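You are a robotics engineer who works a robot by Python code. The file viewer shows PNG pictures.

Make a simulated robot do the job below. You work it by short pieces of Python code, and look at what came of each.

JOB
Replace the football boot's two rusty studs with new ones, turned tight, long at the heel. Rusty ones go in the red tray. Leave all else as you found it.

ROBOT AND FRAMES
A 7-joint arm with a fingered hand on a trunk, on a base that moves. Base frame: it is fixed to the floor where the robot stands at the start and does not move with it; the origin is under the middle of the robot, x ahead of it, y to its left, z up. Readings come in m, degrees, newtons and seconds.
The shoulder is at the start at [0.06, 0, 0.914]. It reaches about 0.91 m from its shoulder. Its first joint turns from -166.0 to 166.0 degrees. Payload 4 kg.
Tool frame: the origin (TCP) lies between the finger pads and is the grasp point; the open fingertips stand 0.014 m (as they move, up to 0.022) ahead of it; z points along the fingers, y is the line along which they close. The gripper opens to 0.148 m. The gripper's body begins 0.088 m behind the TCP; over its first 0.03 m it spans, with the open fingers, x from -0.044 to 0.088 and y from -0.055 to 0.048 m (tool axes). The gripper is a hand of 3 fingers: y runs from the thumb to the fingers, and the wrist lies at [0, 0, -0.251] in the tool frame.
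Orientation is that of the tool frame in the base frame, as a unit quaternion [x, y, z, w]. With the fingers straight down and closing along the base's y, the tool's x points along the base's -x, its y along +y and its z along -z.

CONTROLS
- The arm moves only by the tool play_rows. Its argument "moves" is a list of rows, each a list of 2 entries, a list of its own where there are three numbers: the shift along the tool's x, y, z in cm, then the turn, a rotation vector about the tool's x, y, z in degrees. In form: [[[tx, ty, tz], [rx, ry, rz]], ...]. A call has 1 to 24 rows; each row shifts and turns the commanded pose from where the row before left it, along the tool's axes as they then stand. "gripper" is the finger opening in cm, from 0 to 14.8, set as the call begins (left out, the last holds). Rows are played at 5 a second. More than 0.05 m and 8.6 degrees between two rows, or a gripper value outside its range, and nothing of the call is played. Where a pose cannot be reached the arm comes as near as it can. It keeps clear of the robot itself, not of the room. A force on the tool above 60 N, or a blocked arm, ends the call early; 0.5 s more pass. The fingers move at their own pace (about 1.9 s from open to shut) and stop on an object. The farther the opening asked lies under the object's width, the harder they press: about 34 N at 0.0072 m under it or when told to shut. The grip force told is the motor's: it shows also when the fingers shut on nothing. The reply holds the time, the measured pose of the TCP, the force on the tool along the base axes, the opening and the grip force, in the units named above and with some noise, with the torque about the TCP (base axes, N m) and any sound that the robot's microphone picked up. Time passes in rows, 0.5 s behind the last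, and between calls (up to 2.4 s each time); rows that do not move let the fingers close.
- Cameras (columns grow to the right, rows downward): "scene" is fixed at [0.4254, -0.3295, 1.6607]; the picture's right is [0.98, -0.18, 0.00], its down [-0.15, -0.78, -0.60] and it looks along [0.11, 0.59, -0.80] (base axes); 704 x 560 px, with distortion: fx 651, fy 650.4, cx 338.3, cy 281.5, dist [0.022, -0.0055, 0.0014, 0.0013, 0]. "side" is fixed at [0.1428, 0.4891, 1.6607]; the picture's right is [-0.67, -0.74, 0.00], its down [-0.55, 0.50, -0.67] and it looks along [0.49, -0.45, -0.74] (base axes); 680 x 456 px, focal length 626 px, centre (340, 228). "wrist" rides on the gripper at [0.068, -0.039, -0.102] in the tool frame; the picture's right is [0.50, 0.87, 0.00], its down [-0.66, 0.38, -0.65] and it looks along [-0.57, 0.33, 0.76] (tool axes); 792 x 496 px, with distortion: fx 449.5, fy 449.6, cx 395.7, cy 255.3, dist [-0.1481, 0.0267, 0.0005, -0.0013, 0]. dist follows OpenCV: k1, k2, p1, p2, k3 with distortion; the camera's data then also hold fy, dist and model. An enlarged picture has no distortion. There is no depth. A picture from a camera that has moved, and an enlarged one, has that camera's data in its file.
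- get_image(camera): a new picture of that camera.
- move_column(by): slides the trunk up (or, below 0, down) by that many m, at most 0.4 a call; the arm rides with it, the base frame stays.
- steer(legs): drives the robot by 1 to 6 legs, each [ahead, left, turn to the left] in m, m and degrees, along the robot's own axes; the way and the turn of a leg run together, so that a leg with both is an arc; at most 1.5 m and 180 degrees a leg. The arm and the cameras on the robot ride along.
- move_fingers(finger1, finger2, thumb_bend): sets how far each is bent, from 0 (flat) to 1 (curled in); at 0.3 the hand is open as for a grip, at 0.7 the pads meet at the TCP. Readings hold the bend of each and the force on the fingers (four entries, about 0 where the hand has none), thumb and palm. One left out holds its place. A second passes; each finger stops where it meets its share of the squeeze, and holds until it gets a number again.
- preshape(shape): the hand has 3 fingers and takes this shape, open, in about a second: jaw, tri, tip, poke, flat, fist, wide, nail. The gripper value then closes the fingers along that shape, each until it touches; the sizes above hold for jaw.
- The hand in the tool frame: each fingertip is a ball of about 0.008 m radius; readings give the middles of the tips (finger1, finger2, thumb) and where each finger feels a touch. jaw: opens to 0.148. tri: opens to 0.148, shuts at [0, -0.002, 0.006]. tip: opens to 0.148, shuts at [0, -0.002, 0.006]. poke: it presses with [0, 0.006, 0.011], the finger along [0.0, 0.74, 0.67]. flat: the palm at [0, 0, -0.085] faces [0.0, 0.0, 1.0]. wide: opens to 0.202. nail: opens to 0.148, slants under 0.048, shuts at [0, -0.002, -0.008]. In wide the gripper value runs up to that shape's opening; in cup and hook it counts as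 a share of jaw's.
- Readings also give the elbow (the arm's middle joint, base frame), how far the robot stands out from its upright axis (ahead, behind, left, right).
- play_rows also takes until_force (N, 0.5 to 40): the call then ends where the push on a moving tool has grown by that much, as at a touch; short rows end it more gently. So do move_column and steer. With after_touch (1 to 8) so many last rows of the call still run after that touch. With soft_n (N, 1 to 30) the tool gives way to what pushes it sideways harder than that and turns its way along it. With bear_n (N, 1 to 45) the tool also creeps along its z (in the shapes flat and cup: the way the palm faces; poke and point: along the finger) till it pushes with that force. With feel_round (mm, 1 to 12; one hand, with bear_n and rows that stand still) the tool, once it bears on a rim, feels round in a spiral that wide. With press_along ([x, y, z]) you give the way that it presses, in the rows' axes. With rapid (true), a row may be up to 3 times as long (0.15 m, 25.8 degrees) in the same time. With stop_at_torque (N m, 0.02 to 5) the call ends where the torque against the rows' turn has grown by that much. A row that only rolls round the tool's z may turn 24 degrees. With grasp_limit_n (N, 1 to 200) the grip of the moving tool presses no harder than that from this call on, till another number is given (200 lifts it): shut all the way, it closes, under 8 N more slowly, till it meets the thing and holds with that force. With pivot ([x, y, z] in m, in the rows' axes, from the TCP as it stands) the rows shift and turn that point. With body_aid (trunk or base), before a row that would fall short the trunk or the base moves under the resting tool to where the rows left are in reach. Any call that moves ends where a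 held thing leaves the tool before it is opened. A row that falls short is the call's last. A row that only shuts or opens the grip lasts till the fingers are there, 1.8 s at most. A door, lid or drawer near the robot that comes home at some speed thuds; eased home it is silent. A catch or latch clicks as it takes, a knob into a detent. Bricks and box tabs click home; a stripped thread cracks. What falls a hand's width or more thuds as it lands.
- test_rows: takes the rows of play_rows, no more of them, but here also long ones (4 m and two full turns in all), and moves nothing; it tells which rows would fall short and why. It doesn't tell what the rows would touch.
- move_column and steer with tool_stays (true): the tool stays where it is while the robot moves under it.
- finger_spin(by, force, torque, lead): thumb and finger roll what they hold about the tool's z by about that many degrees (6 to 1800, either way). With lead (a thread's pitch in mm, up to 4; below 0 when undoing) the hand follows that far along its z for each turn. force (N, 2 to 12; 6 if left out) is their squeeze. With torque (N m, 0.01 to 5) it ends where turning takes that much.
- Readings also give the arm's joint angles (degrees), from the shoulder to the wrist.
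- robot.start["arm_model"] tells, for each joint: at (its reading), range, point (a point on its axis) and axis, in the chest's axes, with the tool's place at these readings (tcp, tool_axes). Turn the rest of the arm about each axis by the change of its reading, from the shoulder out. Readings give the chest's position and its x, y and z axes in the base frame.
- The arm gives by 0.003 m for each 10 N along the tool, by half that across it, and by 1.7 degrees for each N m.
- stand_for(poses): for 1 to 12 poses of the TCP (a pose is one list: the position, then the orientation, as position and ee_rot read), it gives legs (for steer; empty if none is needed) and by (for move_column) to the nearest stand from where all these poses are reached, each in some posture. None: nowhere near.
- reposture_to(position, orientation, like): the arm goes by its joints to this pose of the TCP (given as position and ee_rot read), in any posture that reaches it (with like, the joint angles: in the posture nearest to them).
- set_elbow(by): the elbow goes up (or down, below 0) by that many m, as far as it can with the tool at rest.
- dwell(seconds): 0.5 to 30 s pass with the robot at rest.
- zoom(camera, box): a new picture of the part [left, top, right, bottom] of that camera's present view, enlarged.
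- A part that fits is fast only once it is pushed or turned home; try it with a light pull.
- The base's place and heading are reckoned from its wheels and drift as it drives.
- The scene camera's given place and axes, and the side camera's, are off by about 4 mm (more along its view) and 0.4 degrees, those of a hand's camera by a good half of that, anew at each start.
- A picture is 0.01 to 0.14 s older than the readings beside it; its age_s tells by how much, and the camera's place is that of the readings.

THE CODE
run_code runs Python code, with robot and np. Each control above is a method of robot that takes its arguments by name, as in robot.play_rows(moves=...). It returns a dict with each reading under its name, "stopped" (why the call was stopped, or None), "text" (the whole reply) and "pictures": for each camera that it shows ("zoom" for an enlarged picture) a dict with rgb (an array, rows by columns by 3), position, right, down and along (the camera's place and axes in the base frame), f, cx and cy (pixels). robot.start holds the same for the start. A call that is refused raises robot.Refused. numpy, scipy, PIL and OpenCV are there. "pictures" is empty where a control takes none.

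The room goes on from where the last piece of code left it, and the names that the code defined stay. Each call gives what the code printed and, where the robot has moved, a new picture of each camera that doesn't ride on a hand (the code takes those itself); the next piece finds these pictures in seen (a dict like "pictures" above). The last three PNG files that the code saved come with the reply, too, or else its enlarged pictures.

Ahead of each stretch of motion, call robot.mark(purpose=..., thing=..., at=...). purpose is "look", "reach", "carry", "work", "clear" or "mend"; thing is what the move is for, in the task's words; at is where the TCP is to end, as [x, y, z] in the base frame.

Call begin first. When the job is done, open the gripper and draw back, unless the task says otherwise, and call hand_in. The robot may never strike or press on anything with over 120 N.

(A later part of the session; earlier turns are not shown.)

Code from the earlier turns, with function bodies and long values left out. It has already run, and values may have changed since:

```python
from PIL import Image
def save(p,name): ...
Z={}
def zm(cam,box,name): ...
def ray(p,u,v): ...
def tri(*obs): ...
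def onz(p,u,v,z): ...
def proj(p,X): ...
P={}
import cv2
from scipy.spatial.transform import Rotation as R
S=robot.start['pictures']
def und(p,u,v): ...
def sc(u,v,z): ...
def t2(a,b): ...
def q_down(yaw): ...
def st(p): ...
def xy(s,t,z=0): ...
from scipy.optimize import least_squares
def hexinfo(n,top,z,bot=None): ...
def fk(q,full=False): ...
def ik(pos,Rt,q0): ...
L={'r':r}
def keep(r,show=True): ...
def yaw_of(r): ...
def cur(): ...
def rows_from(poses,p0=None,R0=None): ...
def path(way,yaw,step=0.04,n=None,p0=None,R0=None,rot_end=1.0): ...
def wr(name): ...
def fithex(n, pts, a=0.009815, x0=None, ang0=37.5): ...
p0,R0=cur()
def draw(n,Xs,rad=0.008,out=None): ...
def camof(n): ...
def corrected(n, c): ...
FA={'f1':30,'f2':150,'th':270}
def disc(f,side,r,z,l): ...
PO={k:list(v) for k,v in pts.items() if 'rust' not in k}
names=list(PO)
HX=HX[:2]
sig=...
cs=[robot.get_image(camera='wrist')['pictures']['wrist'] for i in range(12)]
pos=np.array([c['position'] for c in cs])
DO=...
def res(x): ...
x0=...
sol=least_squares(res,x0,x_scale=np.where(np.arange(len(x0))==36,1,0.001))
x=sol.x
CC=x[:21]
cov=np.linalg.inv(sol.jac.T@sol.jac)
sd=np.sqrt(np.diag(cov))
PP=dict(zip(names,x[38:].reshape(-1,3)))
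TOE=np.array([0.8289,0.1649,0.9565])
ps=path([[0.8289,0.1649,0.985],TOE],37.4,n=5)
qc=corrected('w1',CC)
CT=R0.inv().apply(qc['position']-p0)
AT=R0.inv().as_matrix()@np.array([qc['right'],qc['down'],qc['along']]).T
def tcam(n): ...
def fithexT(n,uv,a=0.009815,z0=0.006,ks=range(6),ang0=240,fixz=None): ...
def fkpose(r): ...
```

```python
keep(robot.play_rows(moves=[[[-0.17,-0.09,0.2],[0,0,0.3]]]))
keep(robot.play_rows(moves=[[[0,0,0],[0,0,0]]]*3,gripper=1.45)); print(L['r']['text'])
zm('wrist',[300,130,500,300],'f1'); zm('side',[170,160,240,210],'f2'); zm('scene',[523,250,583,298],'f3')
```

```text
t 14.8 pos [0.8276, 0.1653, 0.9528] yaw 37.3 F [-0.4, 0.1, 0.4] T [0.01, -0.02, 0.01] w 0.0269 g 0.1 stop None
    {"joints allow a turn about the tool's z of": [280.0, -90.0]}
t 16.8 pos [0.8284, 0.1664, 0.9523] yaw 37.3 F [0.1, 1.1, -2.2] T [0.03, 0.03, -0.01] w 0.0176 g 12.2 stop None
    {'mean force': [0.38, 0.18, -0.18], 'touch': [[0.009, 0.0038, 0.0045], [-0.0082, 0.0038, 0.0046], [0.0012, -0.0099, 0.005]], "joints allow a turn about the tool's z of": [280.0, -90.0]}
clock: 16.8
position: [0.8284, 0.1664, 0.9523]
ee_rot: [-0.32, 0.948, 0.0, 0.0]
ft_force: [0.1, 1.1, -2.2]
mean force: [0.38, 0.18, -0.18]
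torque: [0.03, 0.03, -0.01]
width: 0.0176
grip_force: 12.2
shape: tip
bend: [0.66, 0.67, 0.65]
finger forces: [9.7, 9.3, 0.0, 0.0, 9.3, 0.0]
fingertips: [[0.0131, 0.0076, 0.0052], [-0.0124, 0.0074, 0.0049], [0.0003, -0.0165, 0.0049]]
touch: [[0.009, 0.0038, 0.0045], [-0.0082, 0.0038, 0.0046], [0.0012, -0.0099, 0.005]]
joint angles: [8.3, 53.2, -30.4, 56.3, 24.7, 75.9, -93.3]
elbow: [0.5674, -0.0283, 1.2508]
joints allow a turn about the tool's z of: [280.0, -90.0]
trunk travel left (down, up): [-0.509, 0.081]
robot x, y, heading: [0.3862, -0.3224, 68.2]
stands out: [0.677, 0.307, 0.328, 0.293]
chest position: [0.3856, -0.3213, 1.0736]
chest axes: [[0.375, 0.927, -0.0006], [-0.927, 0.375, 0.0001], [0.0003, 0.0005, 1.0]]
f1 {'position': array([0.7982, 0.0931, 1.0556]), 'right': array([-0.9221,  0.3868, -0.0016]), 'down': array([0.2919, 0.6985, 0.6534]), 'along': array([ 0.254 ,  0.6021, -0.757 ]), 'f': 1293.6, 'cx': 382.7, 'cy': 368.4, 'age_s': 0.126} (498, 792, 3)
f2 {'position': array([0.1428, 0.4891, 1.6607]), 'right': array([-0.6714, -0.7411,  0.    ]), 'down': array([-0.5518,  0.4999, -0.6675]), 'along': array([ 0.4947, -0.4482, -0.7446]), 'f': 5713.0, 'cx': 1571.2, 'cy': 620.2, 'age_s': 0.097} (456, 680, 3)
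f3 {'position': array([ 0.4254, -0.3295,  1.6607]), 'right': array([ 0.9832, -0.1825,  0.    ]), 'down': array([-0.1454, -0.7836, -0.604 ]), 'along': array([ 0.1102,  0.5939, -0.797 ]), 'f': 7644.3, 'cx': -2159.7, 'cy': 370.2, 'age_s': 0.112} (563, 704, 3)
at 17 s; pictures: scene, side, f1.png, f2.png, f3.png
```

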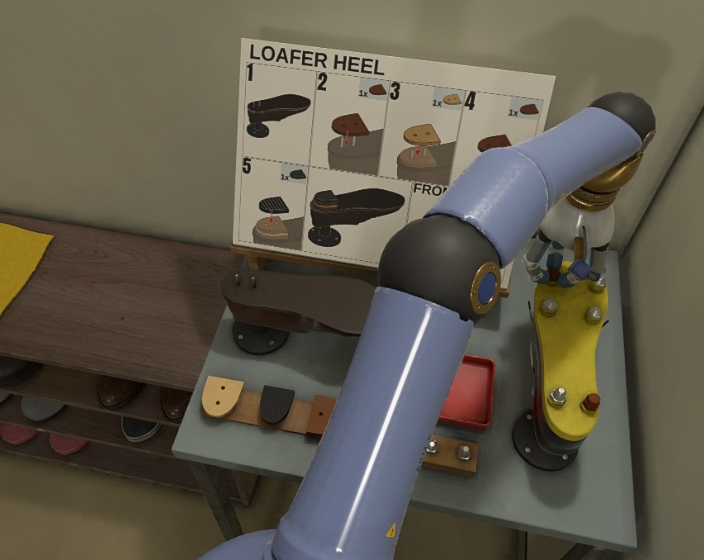

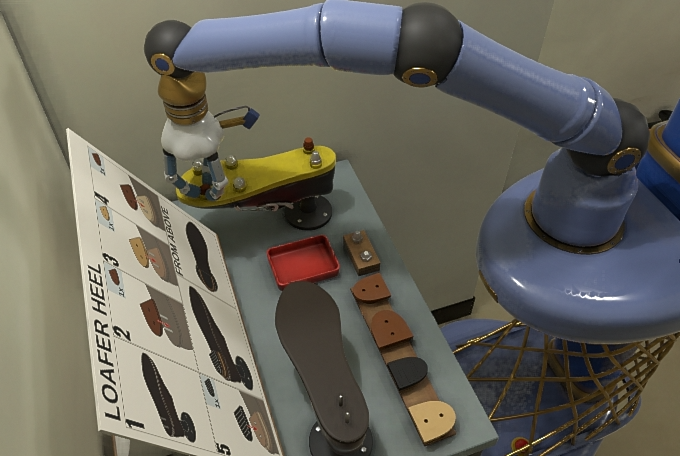

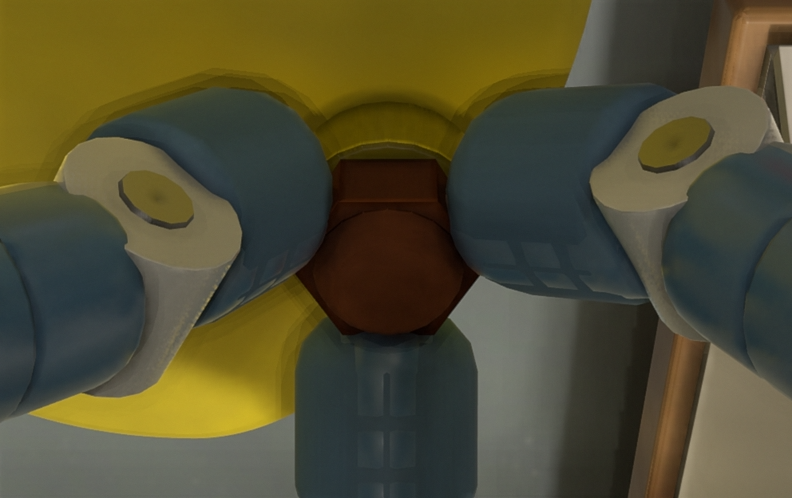

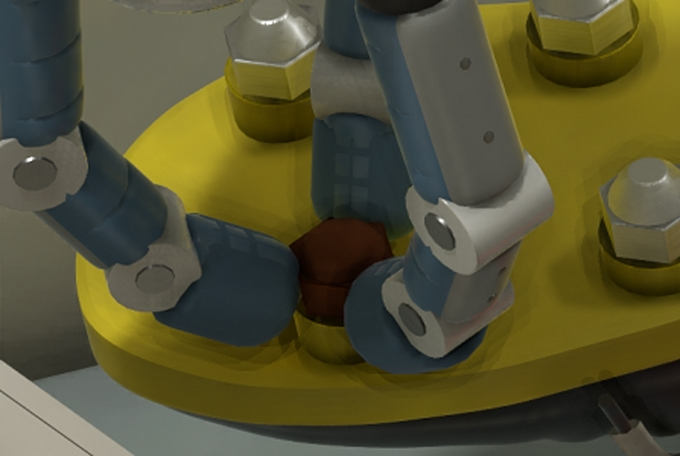

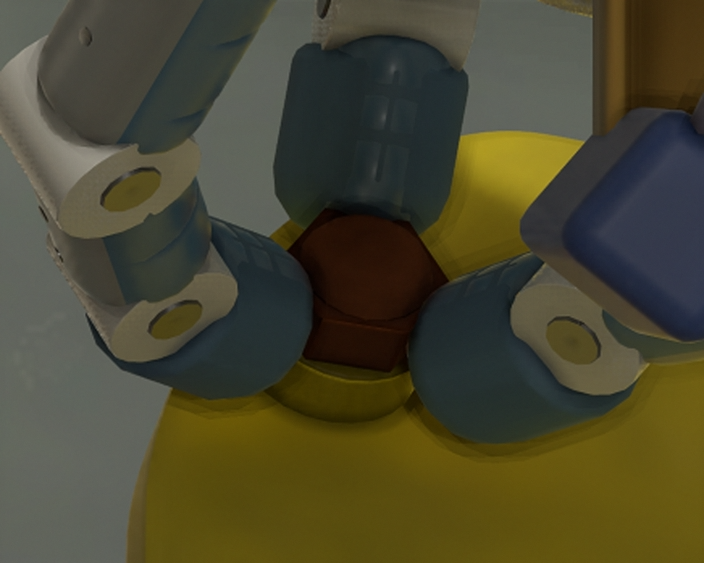

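```python
print(fithexT('f1',[(342,334),(434,334),(438,203),(340,202)],ks=[1,2,4,5]))
TOE0=np.array(L['r']['position']); 
robot.mark(purpose='work',thing='rusty stud at the toe',at=list(TOE0+[0,0,0.0012]))
keep(robot.finger_spin(by=-360,force=9,torque=1.0,lead=-1.25)); print(L['r']['text'])
zm('wrist',[300,130,500,300],'g1'); zm('side',[170,160,240,210],'g2'); zm('scene',[523,250,583,298],'g3')
```

```text
(array([  0.0002,  -0.0005,   0.0068, 240.3391]), array([ 0.7,  0.1, -0.8,  0.4,  0.2, -0.5, -0.1,  0.1]))
t 49.0 pos [0.8278, 0.164, 0.9553] yaw 37.3 F [0.2, -0.5, 0.3] T [0.0, 0.0, 0.0] w 0.0247 g 0.1 stop None
    {'mean force': [0.02, -0.16, -0.01], 'fingers rolled': -360.0, 'strokes': 3}
clock: 49.0
position: [0.8278, 0.164, 0.9553]
ee_rot: [-0.32, 0.947, -0.001, -0.003]
ft_force: [0.2, -0.5, 0.3]
mean force: [0.02, -0.16, -0.01]
torque: [0.0, 0.0, 0.0]
width: 0.0247
grip_force: 0.1
shape: tip
bend: [0.63, 0.63, 0.63]
finger forces: [0.0, 0.0, 0.1, 0.0, 0.0, 0.0]
fingertips: [[0.0182, 0.0107, 0.0056], [-0.0185, 0.01, 0.0061], [0.0005, -0.0225, 0.007]]
joint angles: [17.2, 50.7, -10.8, 55.6, 8.7, 74.7, -85.8]
elbow: [0.591, -0.0521, 1.2583]
trunk travel left (down, up): [-0.509, 0.081]
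robot x, y, heading: [0.3862, -0.3224, 68.2]
stands out: [0.679, 0.307, 0.328, 0.293]
chest position: [0.3854, -0.3217, 1.0736]
chest axes: [[0.3751, 0.927, -0.0001], [-0.927, 0.3751, 0.0], [0.0, 0.0001, 1.0]]
fingers rolled: -360.0
strokes: 3
g1 {'position': array([0.7981, 0.0917, 1.0582]), 'right': array([-0.9227,  0.3854,  0.0026]), 'down': array([0.295 , 0.7018, 0.6484]), 'along': array([ 0.2481,  0.5991, -0.7613]), 'f': 1293.6, 'cx': 382.7, 'cy': 368.4, 'age_s': 0.098} (498, 792, 3)
g2 {'position': array([0.1428, 0.4891, 1.6607]), 'right': array([-0.6714, -0.7411,  0.    ]), 'down': array([-0.5518,  0.4999, -0.6675]), 'along': array([ 0.4947, -0.4482, -0.7446]), 'f': 5713.0, 'cx': 1571.2, 'cy': 620.2, 'age_s': 0.102} (456, 680, 3)
g3 {'position': array([ 0.4254, -0.3295,  1.6607]), 'right': array([ 0.9832, -0.1825,  0.    ]), 'down': array([-0.1454, -0.7836, -0.604 ]), 'along': array([ 0.1102,  0.5939, -0.797 ]), 'f': 7644.3, 'cx': -2159.7, 'cy': 370.2, 'age_s': 0.117} (563, 704, 3)
at 49 s; pictures: scene, side, g1.png, g2.png, g3.png
```

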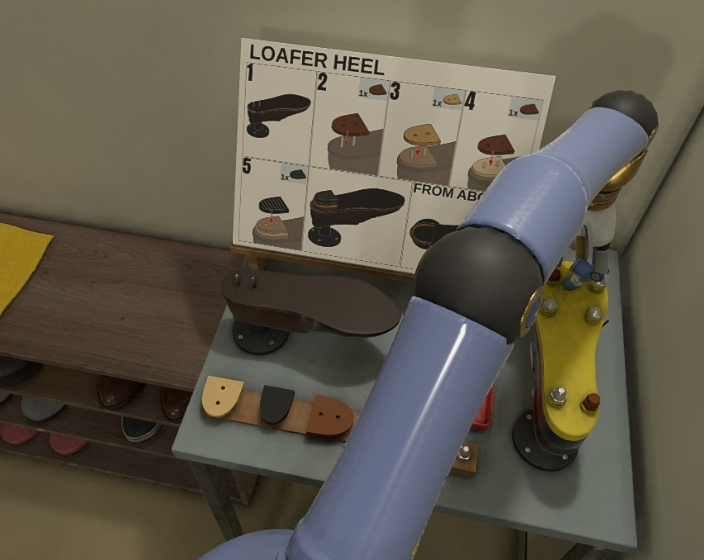

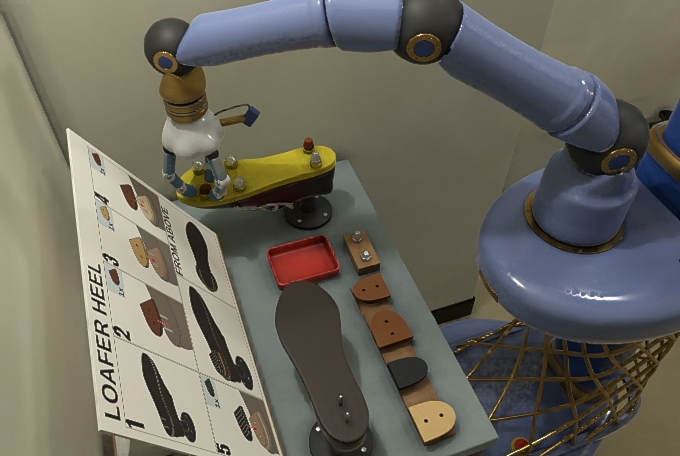

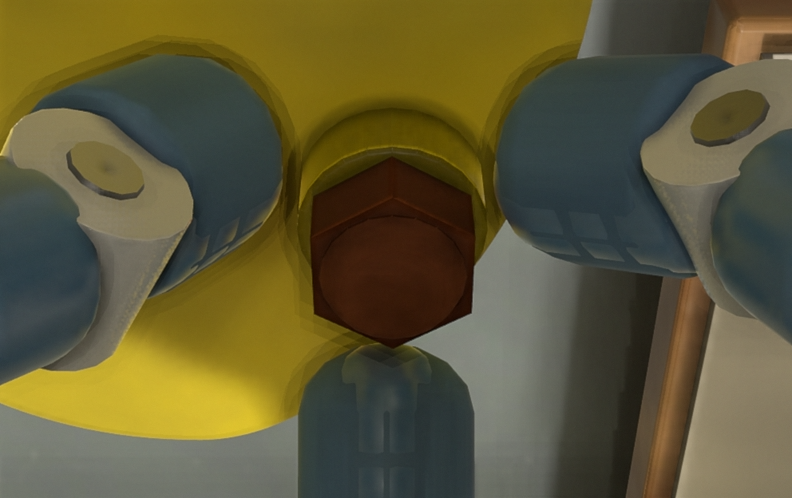

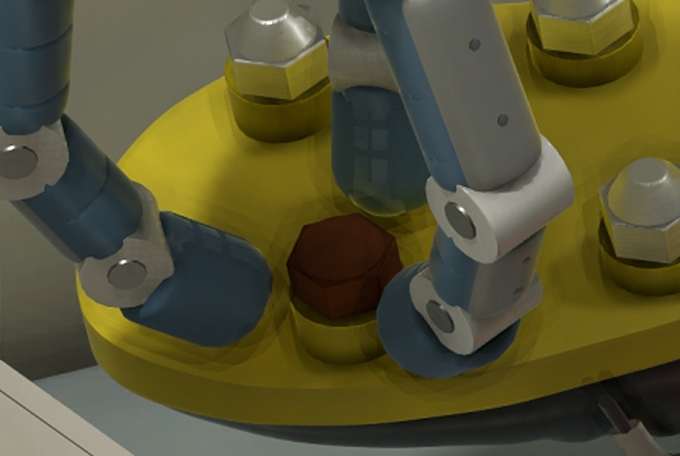

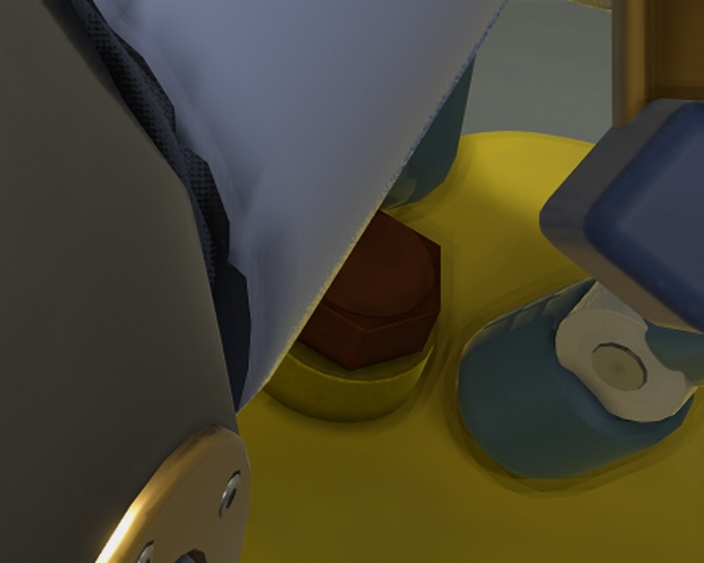

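```python
x,e=fithexT('g1',[(393,347),(472,313),(473,234),(393,195),(312,235),(314,313)],ang0=150); print(x,e)
def zline(n,c,uv,rad):
    q=tcam(n); d=np.array([0.866,-0.5,0])
    s=least_squares(lambda z:(proj(q,np.array([c[0],c[1],z[0]])+d*rad)-uv)[1:],[0.015]); return s.x[0]
print('now: boss edge below hex top',zline('g1',x,(393,148),0.0105)-x[2], zline('g1',x,(393,108),0.0105)-x[2])
x1=np.array([0.0002,-0.0005,0.0068]); print('before',zline('f1',x1,(388,142),0.0105)-x1[2],zline('f1',x1,(388,102),0.0105)-x1[2])
zm('side',[192,178,220,200],'g4')
qs=corrected('g4',CC)
im=np.asarray(Z['g4']['rgb']).astype(np.float32); im=np.clip((im/255)**0.6*255*1.2,0,255).astype(np.uint8); Image.fromarray(im).save('g4.png')
for z in [0.9482,0.9492]: print(proj(qs,[0.8289,0.1649,z]))
```

```text
[ -0.0005   0.0004   0.0076 149.785 ] [-0.1 -0.7 -0.2 -2.1  2.5  1.7 -0.3  0.8 -1.9  1.5 -0.  -1.4]
now: boss edge below hex top 0.008017902561149193 0.01639607951030642
before 0.008238810297777045 0.01660255467395056
g4 {'position': array([0.1428, 0.4891, 1.6607]), 'right': array([-0.6714, -0.7411,  0.    ]), 'down': array([-0.5518,  0.4999, -0.6675]), 'along': array([ 0.4947, -0.4482, -0.7446]), 'f': 10022.8, 'cx': 2484.0, 'cy': 852.0, 'age_s': 0.102} (456, 680, 3)
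[323.3036 206.0156]
[321.7035 198.9327]
at 49 s; pictures: g4.png
```

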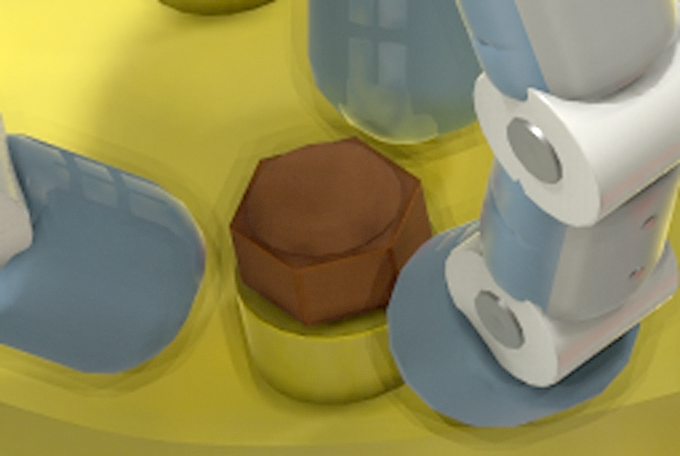

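```python
def crop(n,box,k=3,g=0.55):
    im=np.asarray(Z[n]['rgb']).astype(np.float32)[box[1]:box[3],box[0]:box[2]]
    im=np.clip((im/255)**g*255*1.15,0,255).astype(np.uint8); return cv2.resize(im,None,fx=k,fy=k,interpolation=cv2.INTER_CUBIC)
Image.fromarray(np.hstack([crop('f3',(260,190,460,430)),crop('g3',(260,190,460,430))])).save('h1.png')
Image.fromarray(np.hstack([crop('f2',(270,200,420,370),4),crop('g2',(270,200,420,370),4)])).save('h2.png')
Image.fromarray(np.hstack([crop('f1',(280,90,500,360)),crop('g1',(280,90,500,360))])).save('h3.png')
```

```text
at 49 s; pictures: h1.png, h2.png, h3.png
```

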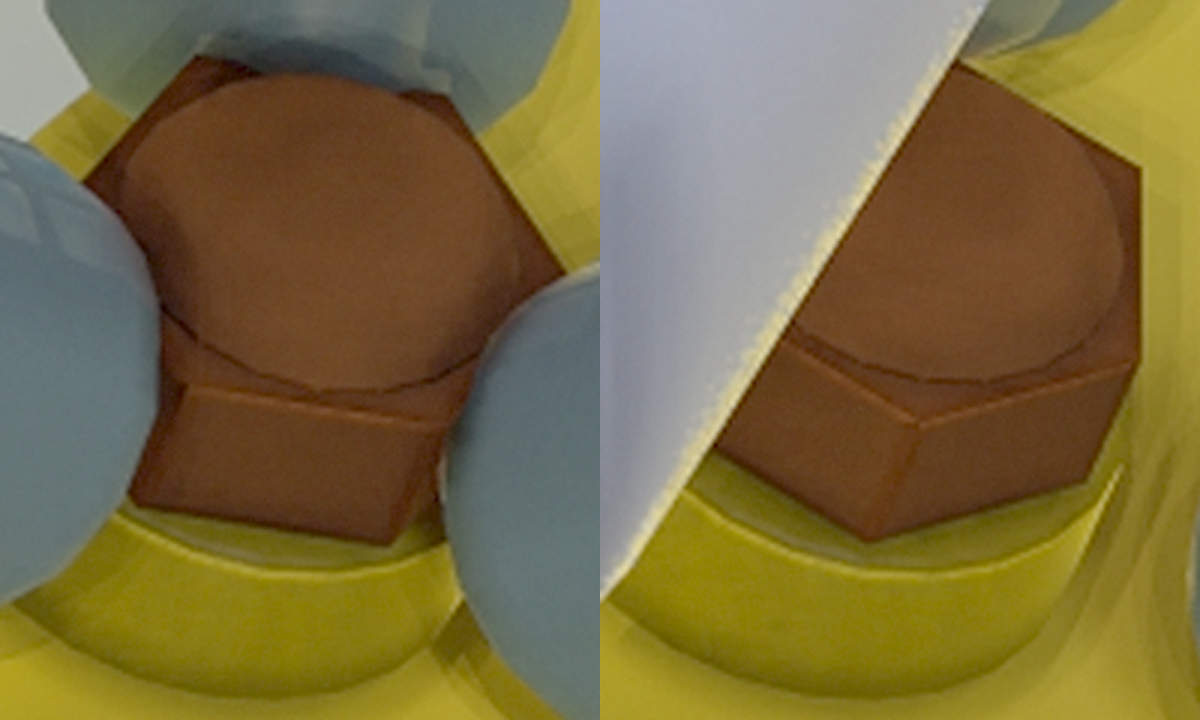

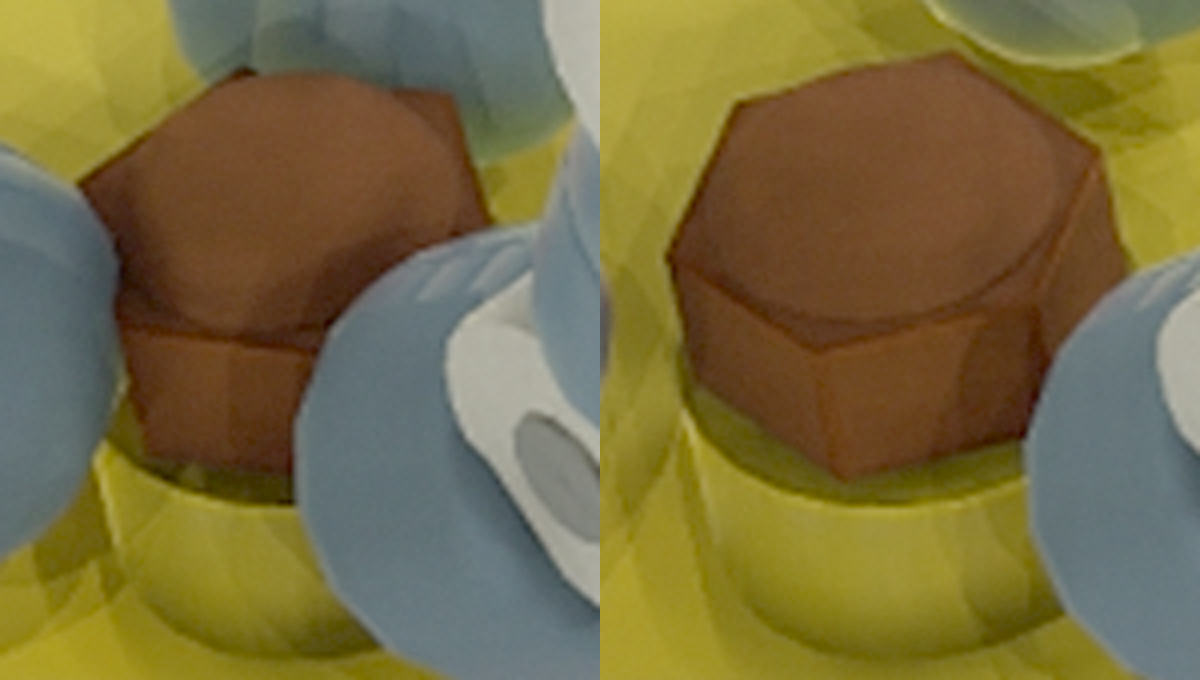

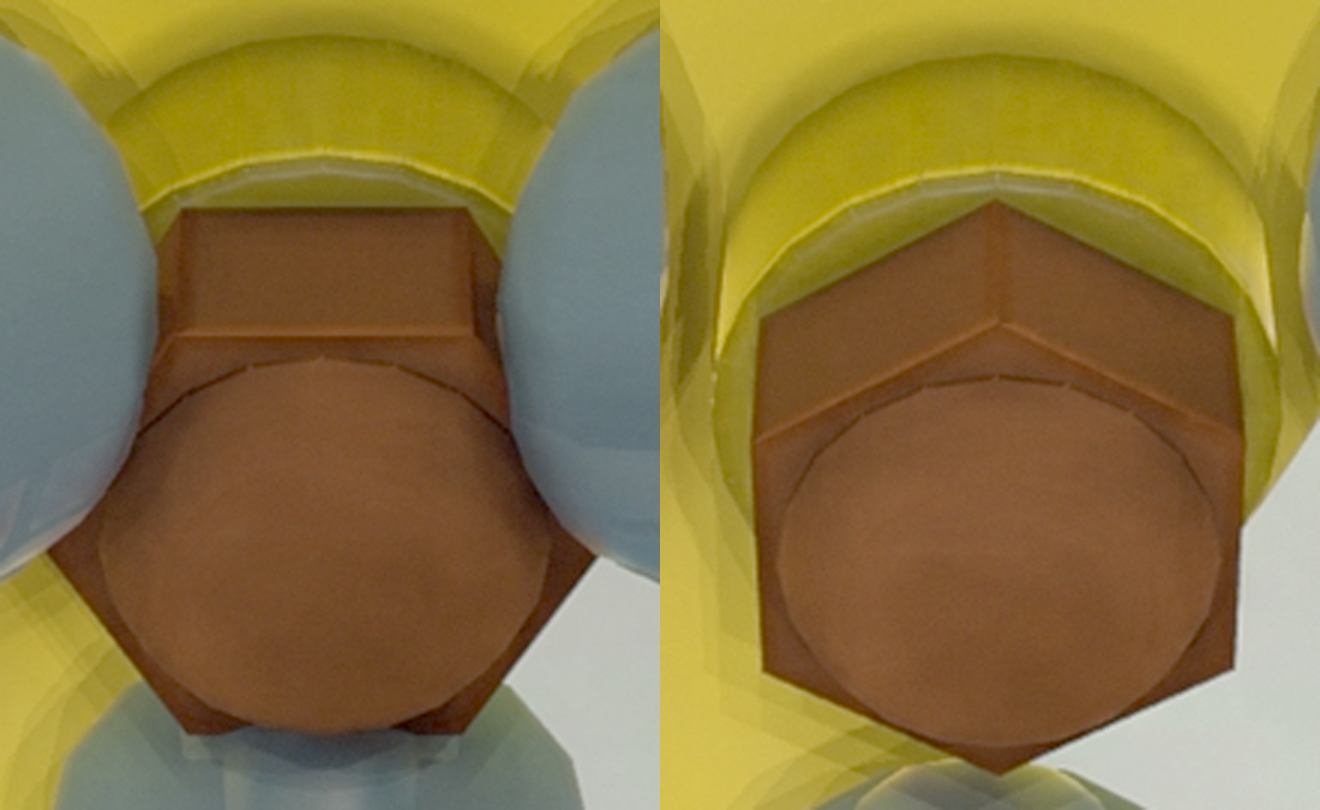

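```python
robot.mark(purpose='work',thing='rusty stud at the toe',at=list(TOE0+[0,0,0.005]))
keep(robot.finger_spin(by=-1080,force=7,lead=-0.8)); print(L['r']['text'])
def look3(sidebox,name='g'):
    zm('wrist',[300,130,500,300],name+'1'); zm('side',sidebox,name+'2')
    for n in [name+'1',name+'2']:
        Image.fromarray(crop(n,(0,0,2000,2000),1,0.7)).save(n+'.png')
_zm=zm
def zm(cam,box,name):
    r=robot.zoom(camera=cam,box=box); p=r['pictures']['zoom']; Z[name]=p; save(p,name+'.png'); return p
look3([170,160,240,210])
```

```text
t 118.0 pos [0.8275, 0.1655, 0.9578] yaw 117.8 F [0.2, -0.3, 0.3] T [0.0, -0.01, 0.01] w 0.0188 g 0.0 stop None
    {'mean force': [-0.22, -0.02, 0.14], 'touch': [[0.0066, 0.0048, 0.0054], [-0.0081, 0.004, 0.0054], [0.0009, -0.0084, 0.0057]], 'fingers rolled': -980.0, 'strokes': 6}
clock: 118.0
position: [0.8275, 0.1655, 0.9578]
ee_rot: [0.856, -0.516, 0.005, 0.004]
ft_force: [0.2, -0.3, 0.3]
mean force: [-0.22, -0.02, 0.14]
torque: [0.0, -0.01, 0.01]
width: 0.0188
grip_force: 0.0
shape: tip
bend: [0.66, 0.66, 0.65]
finger forces: [1.2, 0.8, 0.1, 0.0, 0.9, 0.0]
fingertips: [[0.0133, 0.008, 0.0049], [-0.0129, 0.0078, 0.0058], [-0.0002, -0.0167, 0.0049]]
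touch: [[0.0066, 0.0048, 0.0054], [-0.0081, 0.004, 0.0054], [0.0009, -0.0084, 0.0057]]
joint angles: [31.4, 51.8, 20.9, 55.3, -17.4, 75.9, -153.6]
elbow: [0.6273, -0.0863, 1.2545]
trunk travel left (down, up): [-0.509, 0.081]
robot x, y, heading: [0.3862, -0.3224, 68.2]
stands out: [0.672, 0.307, 0.328, 0.334]
chest position: [0.3854, -0.3218, 1.0736]
chest axes: [[0.3751, 0.927, -0.0001], [-0.927, 0.3751, 0.0], [0.0001, 0.0001, 1.0]]
fingers rolled: -980.0
strokes: 6
at 118 s; pictures: scene, side, g1.png, g2.png
```

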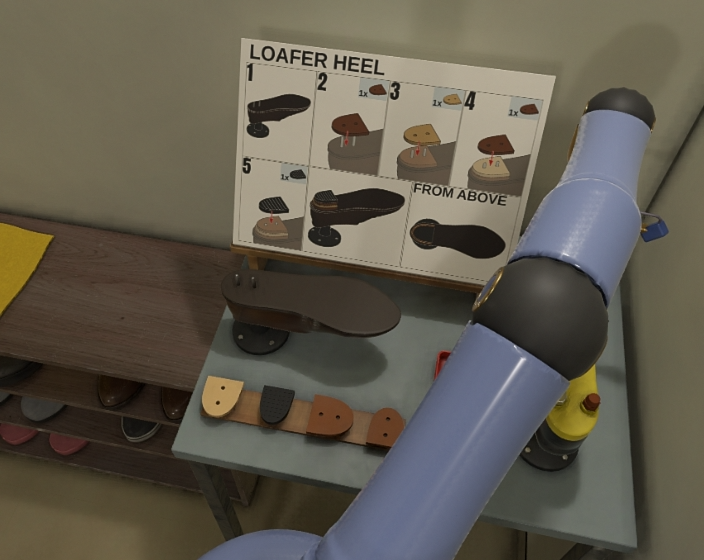

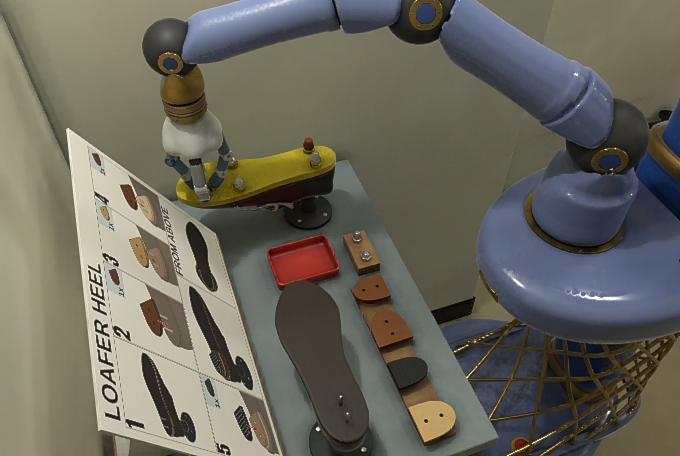

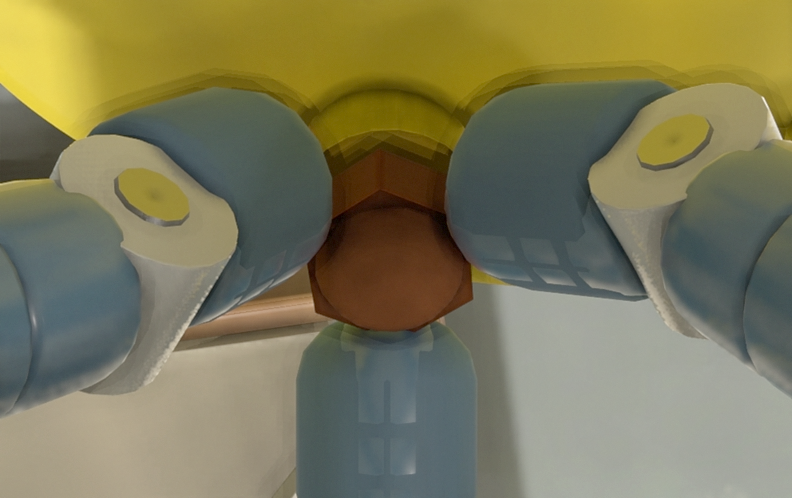

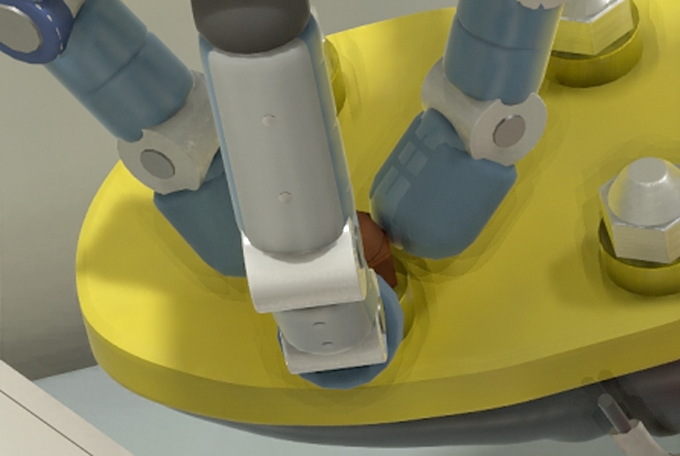

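```python
x,e=fithexT('g1',[(472,300),(316,311),(383,190)],ks=[1,5,3],ang0=150); print(x,e)
print('boss edge below hex top',zline('g1',x,(386,130),0.0105)-x[2], zline('g1',x,(386,90),0.0105)-x[2])
print({k:v for k,v in L['r'].items() if k not in ('pictures','text')}.keys())
zm('wrist',[362,160,432,250],'g5'); Image.fromarray(crop('g5',(0,0,2000,2000),1,0.6)).save('g5.png')
zm('scene',[600,190,704,270],'g6')
```

```text
[ -0.0006   0.0002   0.0086 145.3772] [ 0.5  0.2 -0.1 -0.6 -0.3  0.4]
boss edge below hex top 0.010650417472906498 0.019378818500520013
dict_keys(['stopped', 'clock', 'position', 'ee_rot', 'ft_force', 'mean force', 'torque', 'width', 'grip_force', 'shape', 'bend', 'finger forces', 'fingertips', 'touch', 'joint angles', 'elbow', 'trunk travel left (down, up)', 'robot x, y, heading', 'stands out', 'chest position', 'chest axes', 'fingers rolled', 'strokes'])
at 118 s; pictures: g5.png, g6.png
```

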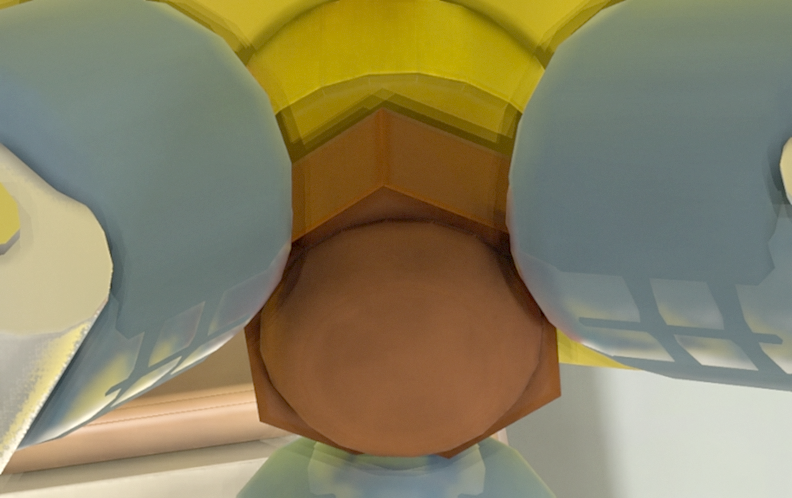

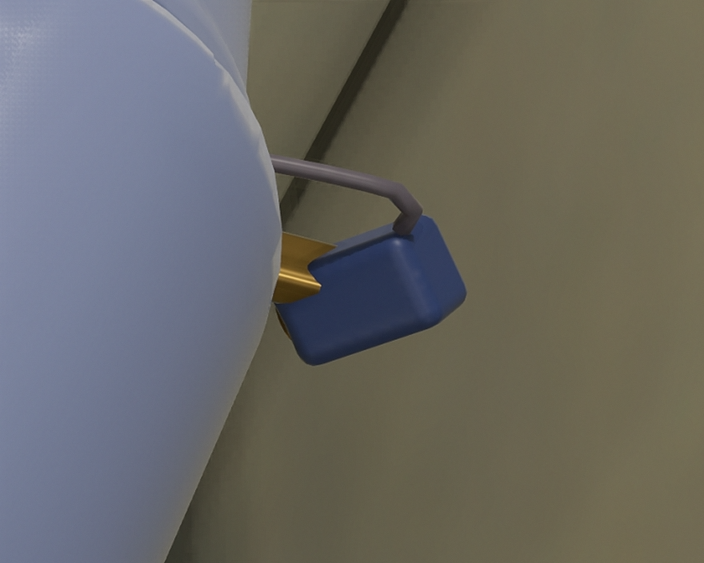

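```python
robot.mark(purpose='work',thing='rusty stud at the toe',at=list(TOE0+[0,0,0.006]))
keep(robot.finger_spin(by=-900,force=7,lead=-0.7)); print(L['r']['text'])
look3([170,160,240,210])
```

```text
t 159.7 pos [0.8273, 0.1662, 0.9615] yaw 118.5 F [0.1, -0.4, -0.6] T [-0.01, 0.01, 0.01] w 0.0124 g 6.8 stop it has come off its thread and is still held
    {'touch': [[0.0081, 0.0051, 0.0063], [-0.0071, 0.0047, 0.0065], [-0.0001, -0.008, 0.0056]], 'fingers rolled': -540.0, 'strokes': 4}
clock: 159.7
position: [0.8273, 0.1662, 0.9615]
ee_rot: [0.859, -0.511, 0.006, 0.002]
ft_force: [0.1, -0.4, -0.6]
torque: [-0.01, 0.01, 0.01]
width: 0.0124
grip_force: 6.8
shape: tip
bend: [0.66, 0.67, 0.67]
finger forces: [6.6, 6.6, 0.0, 0.1, 6.8, 0.1]
fingertips: [[0.0126, 0.007, 0.0061], [-0.0111, 0.0074, 0.0056], [-0.0001, -0.0135, 0.0057]]
touch: [[0.0081, 0.0051, 0.0063], [-0.0071, 0.0047, 0.0065], [-0.0001, -0.008, 0.0056]]
joint angles: [32.4, 51.5, 23.2, 55.5, -19.3, 76.1, -153.2]
elbow: [0.6293, -0.0868, 1.2532]
trunk travel left (down, up): [-0.509, 0.081]
robot x, y, heading: [0.3862, -0.3224, 68.2]
stands out: [0.671, 0.307, 0.328, 0.333]
chest position: [0.3854, -0.3217, 1.0736]
chest axes: [[0.3751, 0.927, -0.0001], [-0.927, 0.3751, 0.0], [0.0001, 0.0001, 1.0]]
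fingers rolled: -540.0
strokes: 4
stopped: it has come off its thread and is still held
at 160 s; pictures: scene, side, g1.png, g2.png
```

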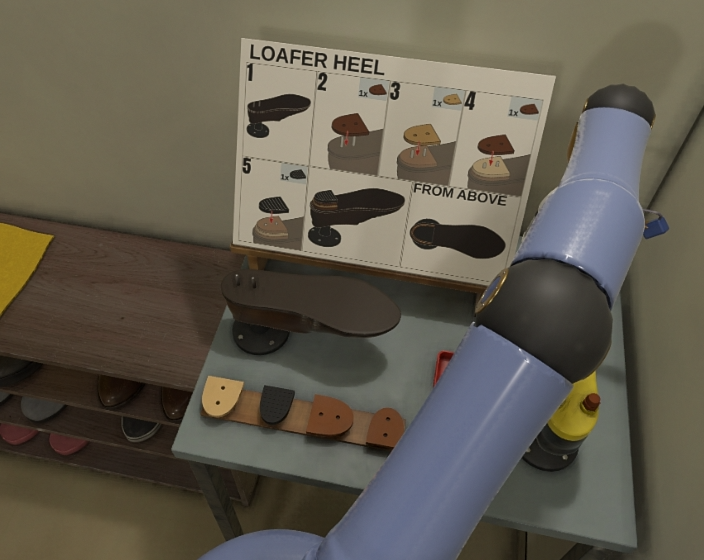

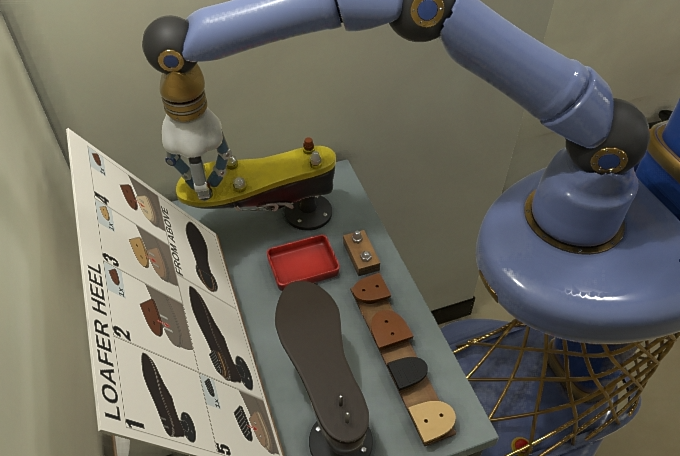

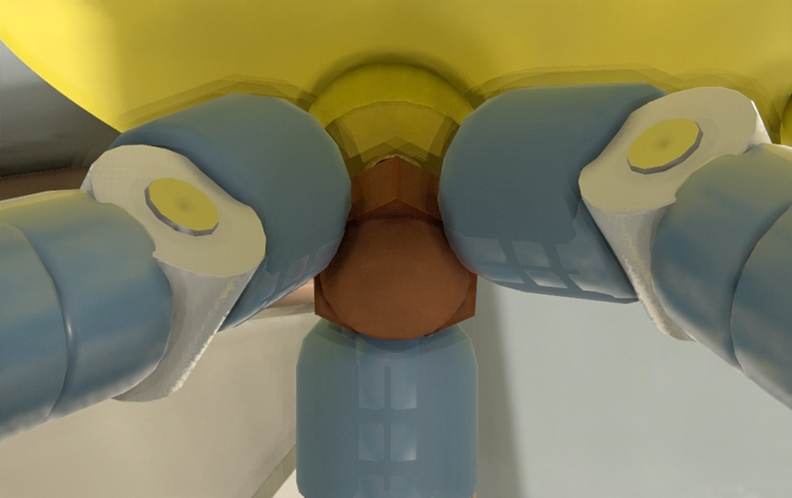

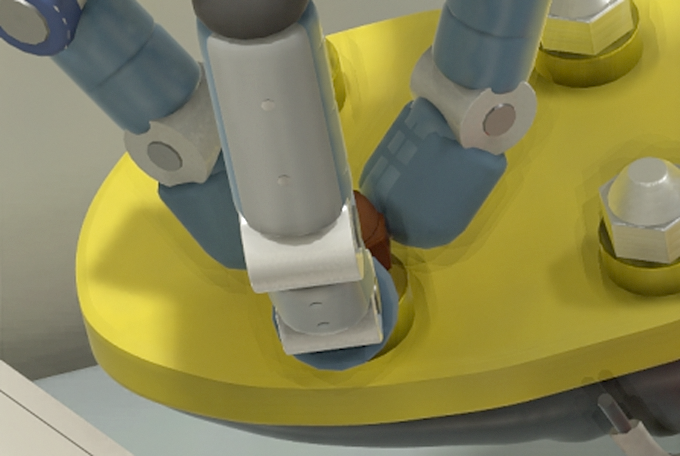

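```python
TOEXY=np.mean([[0.8284,0.1664],[0.8278,0.164],[0.8275,0.1655],[0.8273,0.1662]],0); print(TOEXY)
def scn(u,v,z): return onz(corrected0,*und(S['scene'],u,v),z)
Z['scene0']=S['scene']; Z['side0']=S['side']; corrected0=corrected('scene0',CC); side0=corrected('side0',CC)
for uv in [(535,295),(537,330),(541,365),(541,395),(547,425),(570,441),(597,410)]: print('sole',uv,st(scn(*uv,0.932)))
print('upper',st(scn(532,390,0.9)),'lace',st(scn(527,345,0.89)))
def tric(*obs): return tri(*[(corrected(n,CC),u,v) for n,u,v in obs])
TR=[tric(('a4',208,66),('b4',190,368)),tric(('a4',517,113),('b4',112,155)),tric(('a4',492,478),('b4',460,63)),tric(('a4',164,418),('b4',547,268))]
print([st(t[0]) for t in TR]); TRAY=np.mean([t[0] for t in TR],0); print(TRAY,st(TRAY))
for n,a,b in [('posterTR',(556,76),(67,128)),('loafer',(400,316),(303,282))]:
    print(n,st(tri((corrected0,*und(S['scene'],*a)),(side0,*b))[0]))
print('wall',st(onz(side0,440,325,0)),st(onz(side0,474,315,0)),st(onz(side0,474,298,0.08)))
HEEL=tric(('a2',501,143),('b2',290,112))[0]; print(HEEL,st(HEEL),st(TOEXY),st(PP['new_short']),st(PP['new_long']))
def fpath(way,yaw,rad=0.03,step=0.035,n=None,rot=(0,1),p0=None,R0=None):
    """polyline with rounded corners, eased; the turn runs between the shares rot of the way"""
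    if p0 is None: p0,R0=cur()
    C=[np.array(p0)]+[np.array(w,float) for w in way]; B=[C[0]]; t=np.linspace(0,1,60)[:,None]
    rads=rad if not np.isscalar(rad) else [rad]*(len(C)-2)
    for i in range(1,len(C)-1):
        a,b=C[i-1]-C[i],C[i+1]-C[i]; la,lb=np.linalg.norm(a),np.linalg.norm(b)
        A=C[i]+a/la*min(rads[i-1],la*(0.8 if i==1 else 0.5)); E=C[i]+b/lb*min(rads[i-1],lb*(0.9 if i==len(C)-2 else 0.5))
        B+=list((1-t)**2*A+2*t*(1-t)*C[i]+t**2*E)
    B=np.array(B+[C[-1]]); s=np.r_[0,np.cumsum(np.linalg.norm(np.diff(B,axis=0),axis=1))]
    y0=(R0*R.from_quat([0,1,0,0]).inv()).as_euler('zyx',degrees=True)[0]; y0=y0 if y0<170 else y0-360
    tilt=(R.from_quat(q_down(y0)).inv()*R0).as_rotvec()
    if n is None: n=int(min(24,max(2,np.ceil(s[-1]/step*1.3),np.ceil(abs(yaw-y0)/8.2/(rot[1]-rot[0])))))
    out=[]
    for i in range(1,n+1):
        u0=i/n; u=0.4*u0+0.6*(u0*u0*(3-2*u0)); w=np.clip((u0-rot[0])/(rot[1]-rot[0]),0,1)
        out.append((np.array([np.interp(u*s[-1],s,B[:,j]) for j in range(3)]),R.from_quat(q_down(y0+(yaw-y0)*w))*R.from_rotvec(tilt*(1-w))))
    return out
p,_=cur(); D1=xy(0.603,st(TRAY)[1]-0.018,0.829)
ps=fpath([p+[0,0,0.055],D1*[1,1,0]+[0,0,1.015],D1],37.5,rad=[0.035,0.05],rot=(0.12,0.7))
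print(len(ps)); print(np.array([np.r_[st(a)] for a,b in ps])); print(robot.test_rows(moves=rows_from(ps))['text'])
```

```text
[0.8278 0.1655]
sole (535, 295) [0.6818 0.4376 0.932 ]
sole (537, 330) [0.6856 0.3795 0.932 ]
sole (541, 365) [0.6915 0.3263 0.932 ]
sole (541, 395) [0.692  0.2829 0.932 ]
sole (547, 425) [0.6995 0.2436 0.932 ]
sole (570, 441) [0.7262 0.2284 0.932 ]
sole (597, 410) [0.7588 0.2761 0.932 ]
upper [0.688  0.3064 0.9   ] lace [0.6819 0.3814 0.89  ]
[array([0.5683, 0.391 , 0.819 ]), array([0.649 , 0.3913, 0.8201]), array([0.6491, 0.2859, 0.8188]), array([0.5685, 0.2872, 0.8177])]
[0.6919 0.0813 0.8189] [0.6087 0.3388 0.8189]
posterTR [0.6517 0.6223 1.1537]
loafer [0.4997 0.3738 0.9124]
wall [ 0.8551 -0.1507  0.    ] [ 0.8519 -0.2681  0.    ] [ 0.8638 -0.2603  0.08  ]
[ 0.7973 -0.0287  0.9576] [0.748  0.2773 0.9576] [0.7022 0.4685 0.    ] [0.5735 0.2361 0.8339] [0.6173 0.2353 0.841 ]
18
[[0.7015 0.4689 0.9722]
 [0.7014 0.4687 0.9867]
 [0.6986 0.4644 1.0035]
 [0.6893 0.4505 1.0148]
 [0.6766 0.4314 1.0161]
 [0.6627 0.4106 1.0159]
 [0.6481 0.3886 1.0157]
 [0.6329 0.3658 1.0155]
 [0.6177 0.3429 1.0115]
 [0.6063 0.3258 0.9937]
 [0.603  0.3209 0.9672]
 [0.603  0.3208 0.9408]
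 [0.603  0.3208 0.9158]
 [0.603  0.3208 0.8927]
 [0.603  0.3208 0.872 ]
 [0.603  0.3208 0.8542]
 [0.603  0.3208 0.8397]
 [0.603  0.3208 0.829 ]]
every row is in reach
fingertips at the last pose, as now bent (base frame): [[0.666, 0.064, 0.823], [0.686, 0.08, 0.823], [0.689, 0.056, 0.823]]
at 160 s; pictures: scene, side
```

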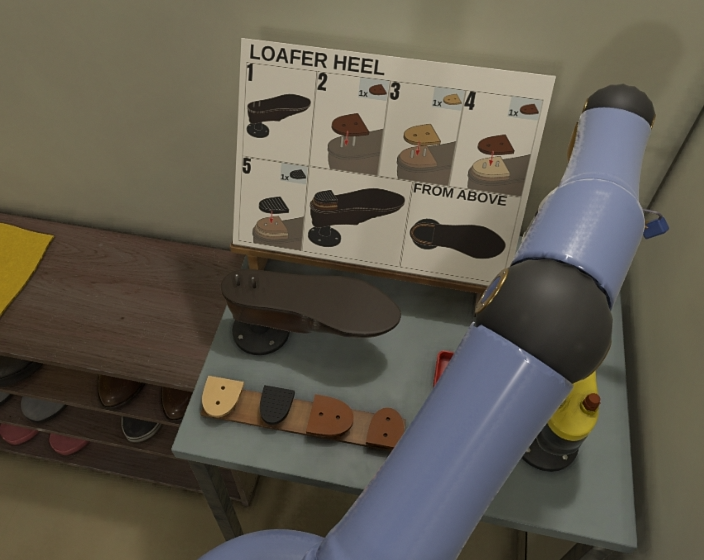

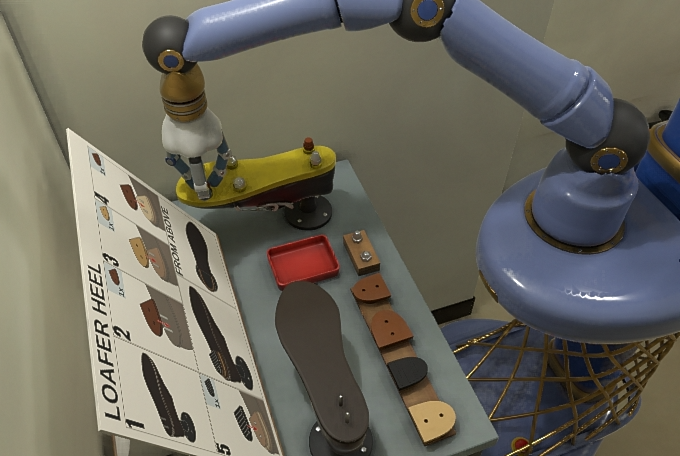

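```python
p,_=cur(); D1=xy(0.604,st(TRAY)[1]-0.018,0.829)
robot.mark(purpose='carry',thing='rusty stud from the toe',at=list(D1))
ps=fpath([p+[0,0,0.05],D1*[1,1,0]+[0,0,1.01],D1+[0,0,0.012]],37.5,rad=[0.035,0.05],rot=(0.12,0.7),n=19)
keep(robot.play_rows(moves=rows_from(ps)))
wr('w2'); zm('side',[255,200,355,300],'i2'); zm('side',[192,178,220,200],'i3')
```

```text
t 164.0 pos [0.6804, 0.0659, 0.8426] yaw 37.6 F [0.4, -0.4, -0.1] T [-0.02, -0.01, 0.01] w 0.0134 g 33.7 stop None
    {'touch': [[0.0073, 0.0052, 0.0049], [-0.0067, 0.0052, 0.0051], [0.0003, -0.007, 0.0059]], "joints allow a turn about the tool's z of": [300.0, -150.0]}
at 164 s; pictures: scene, side, w2.png, i2.png, i3.png
```

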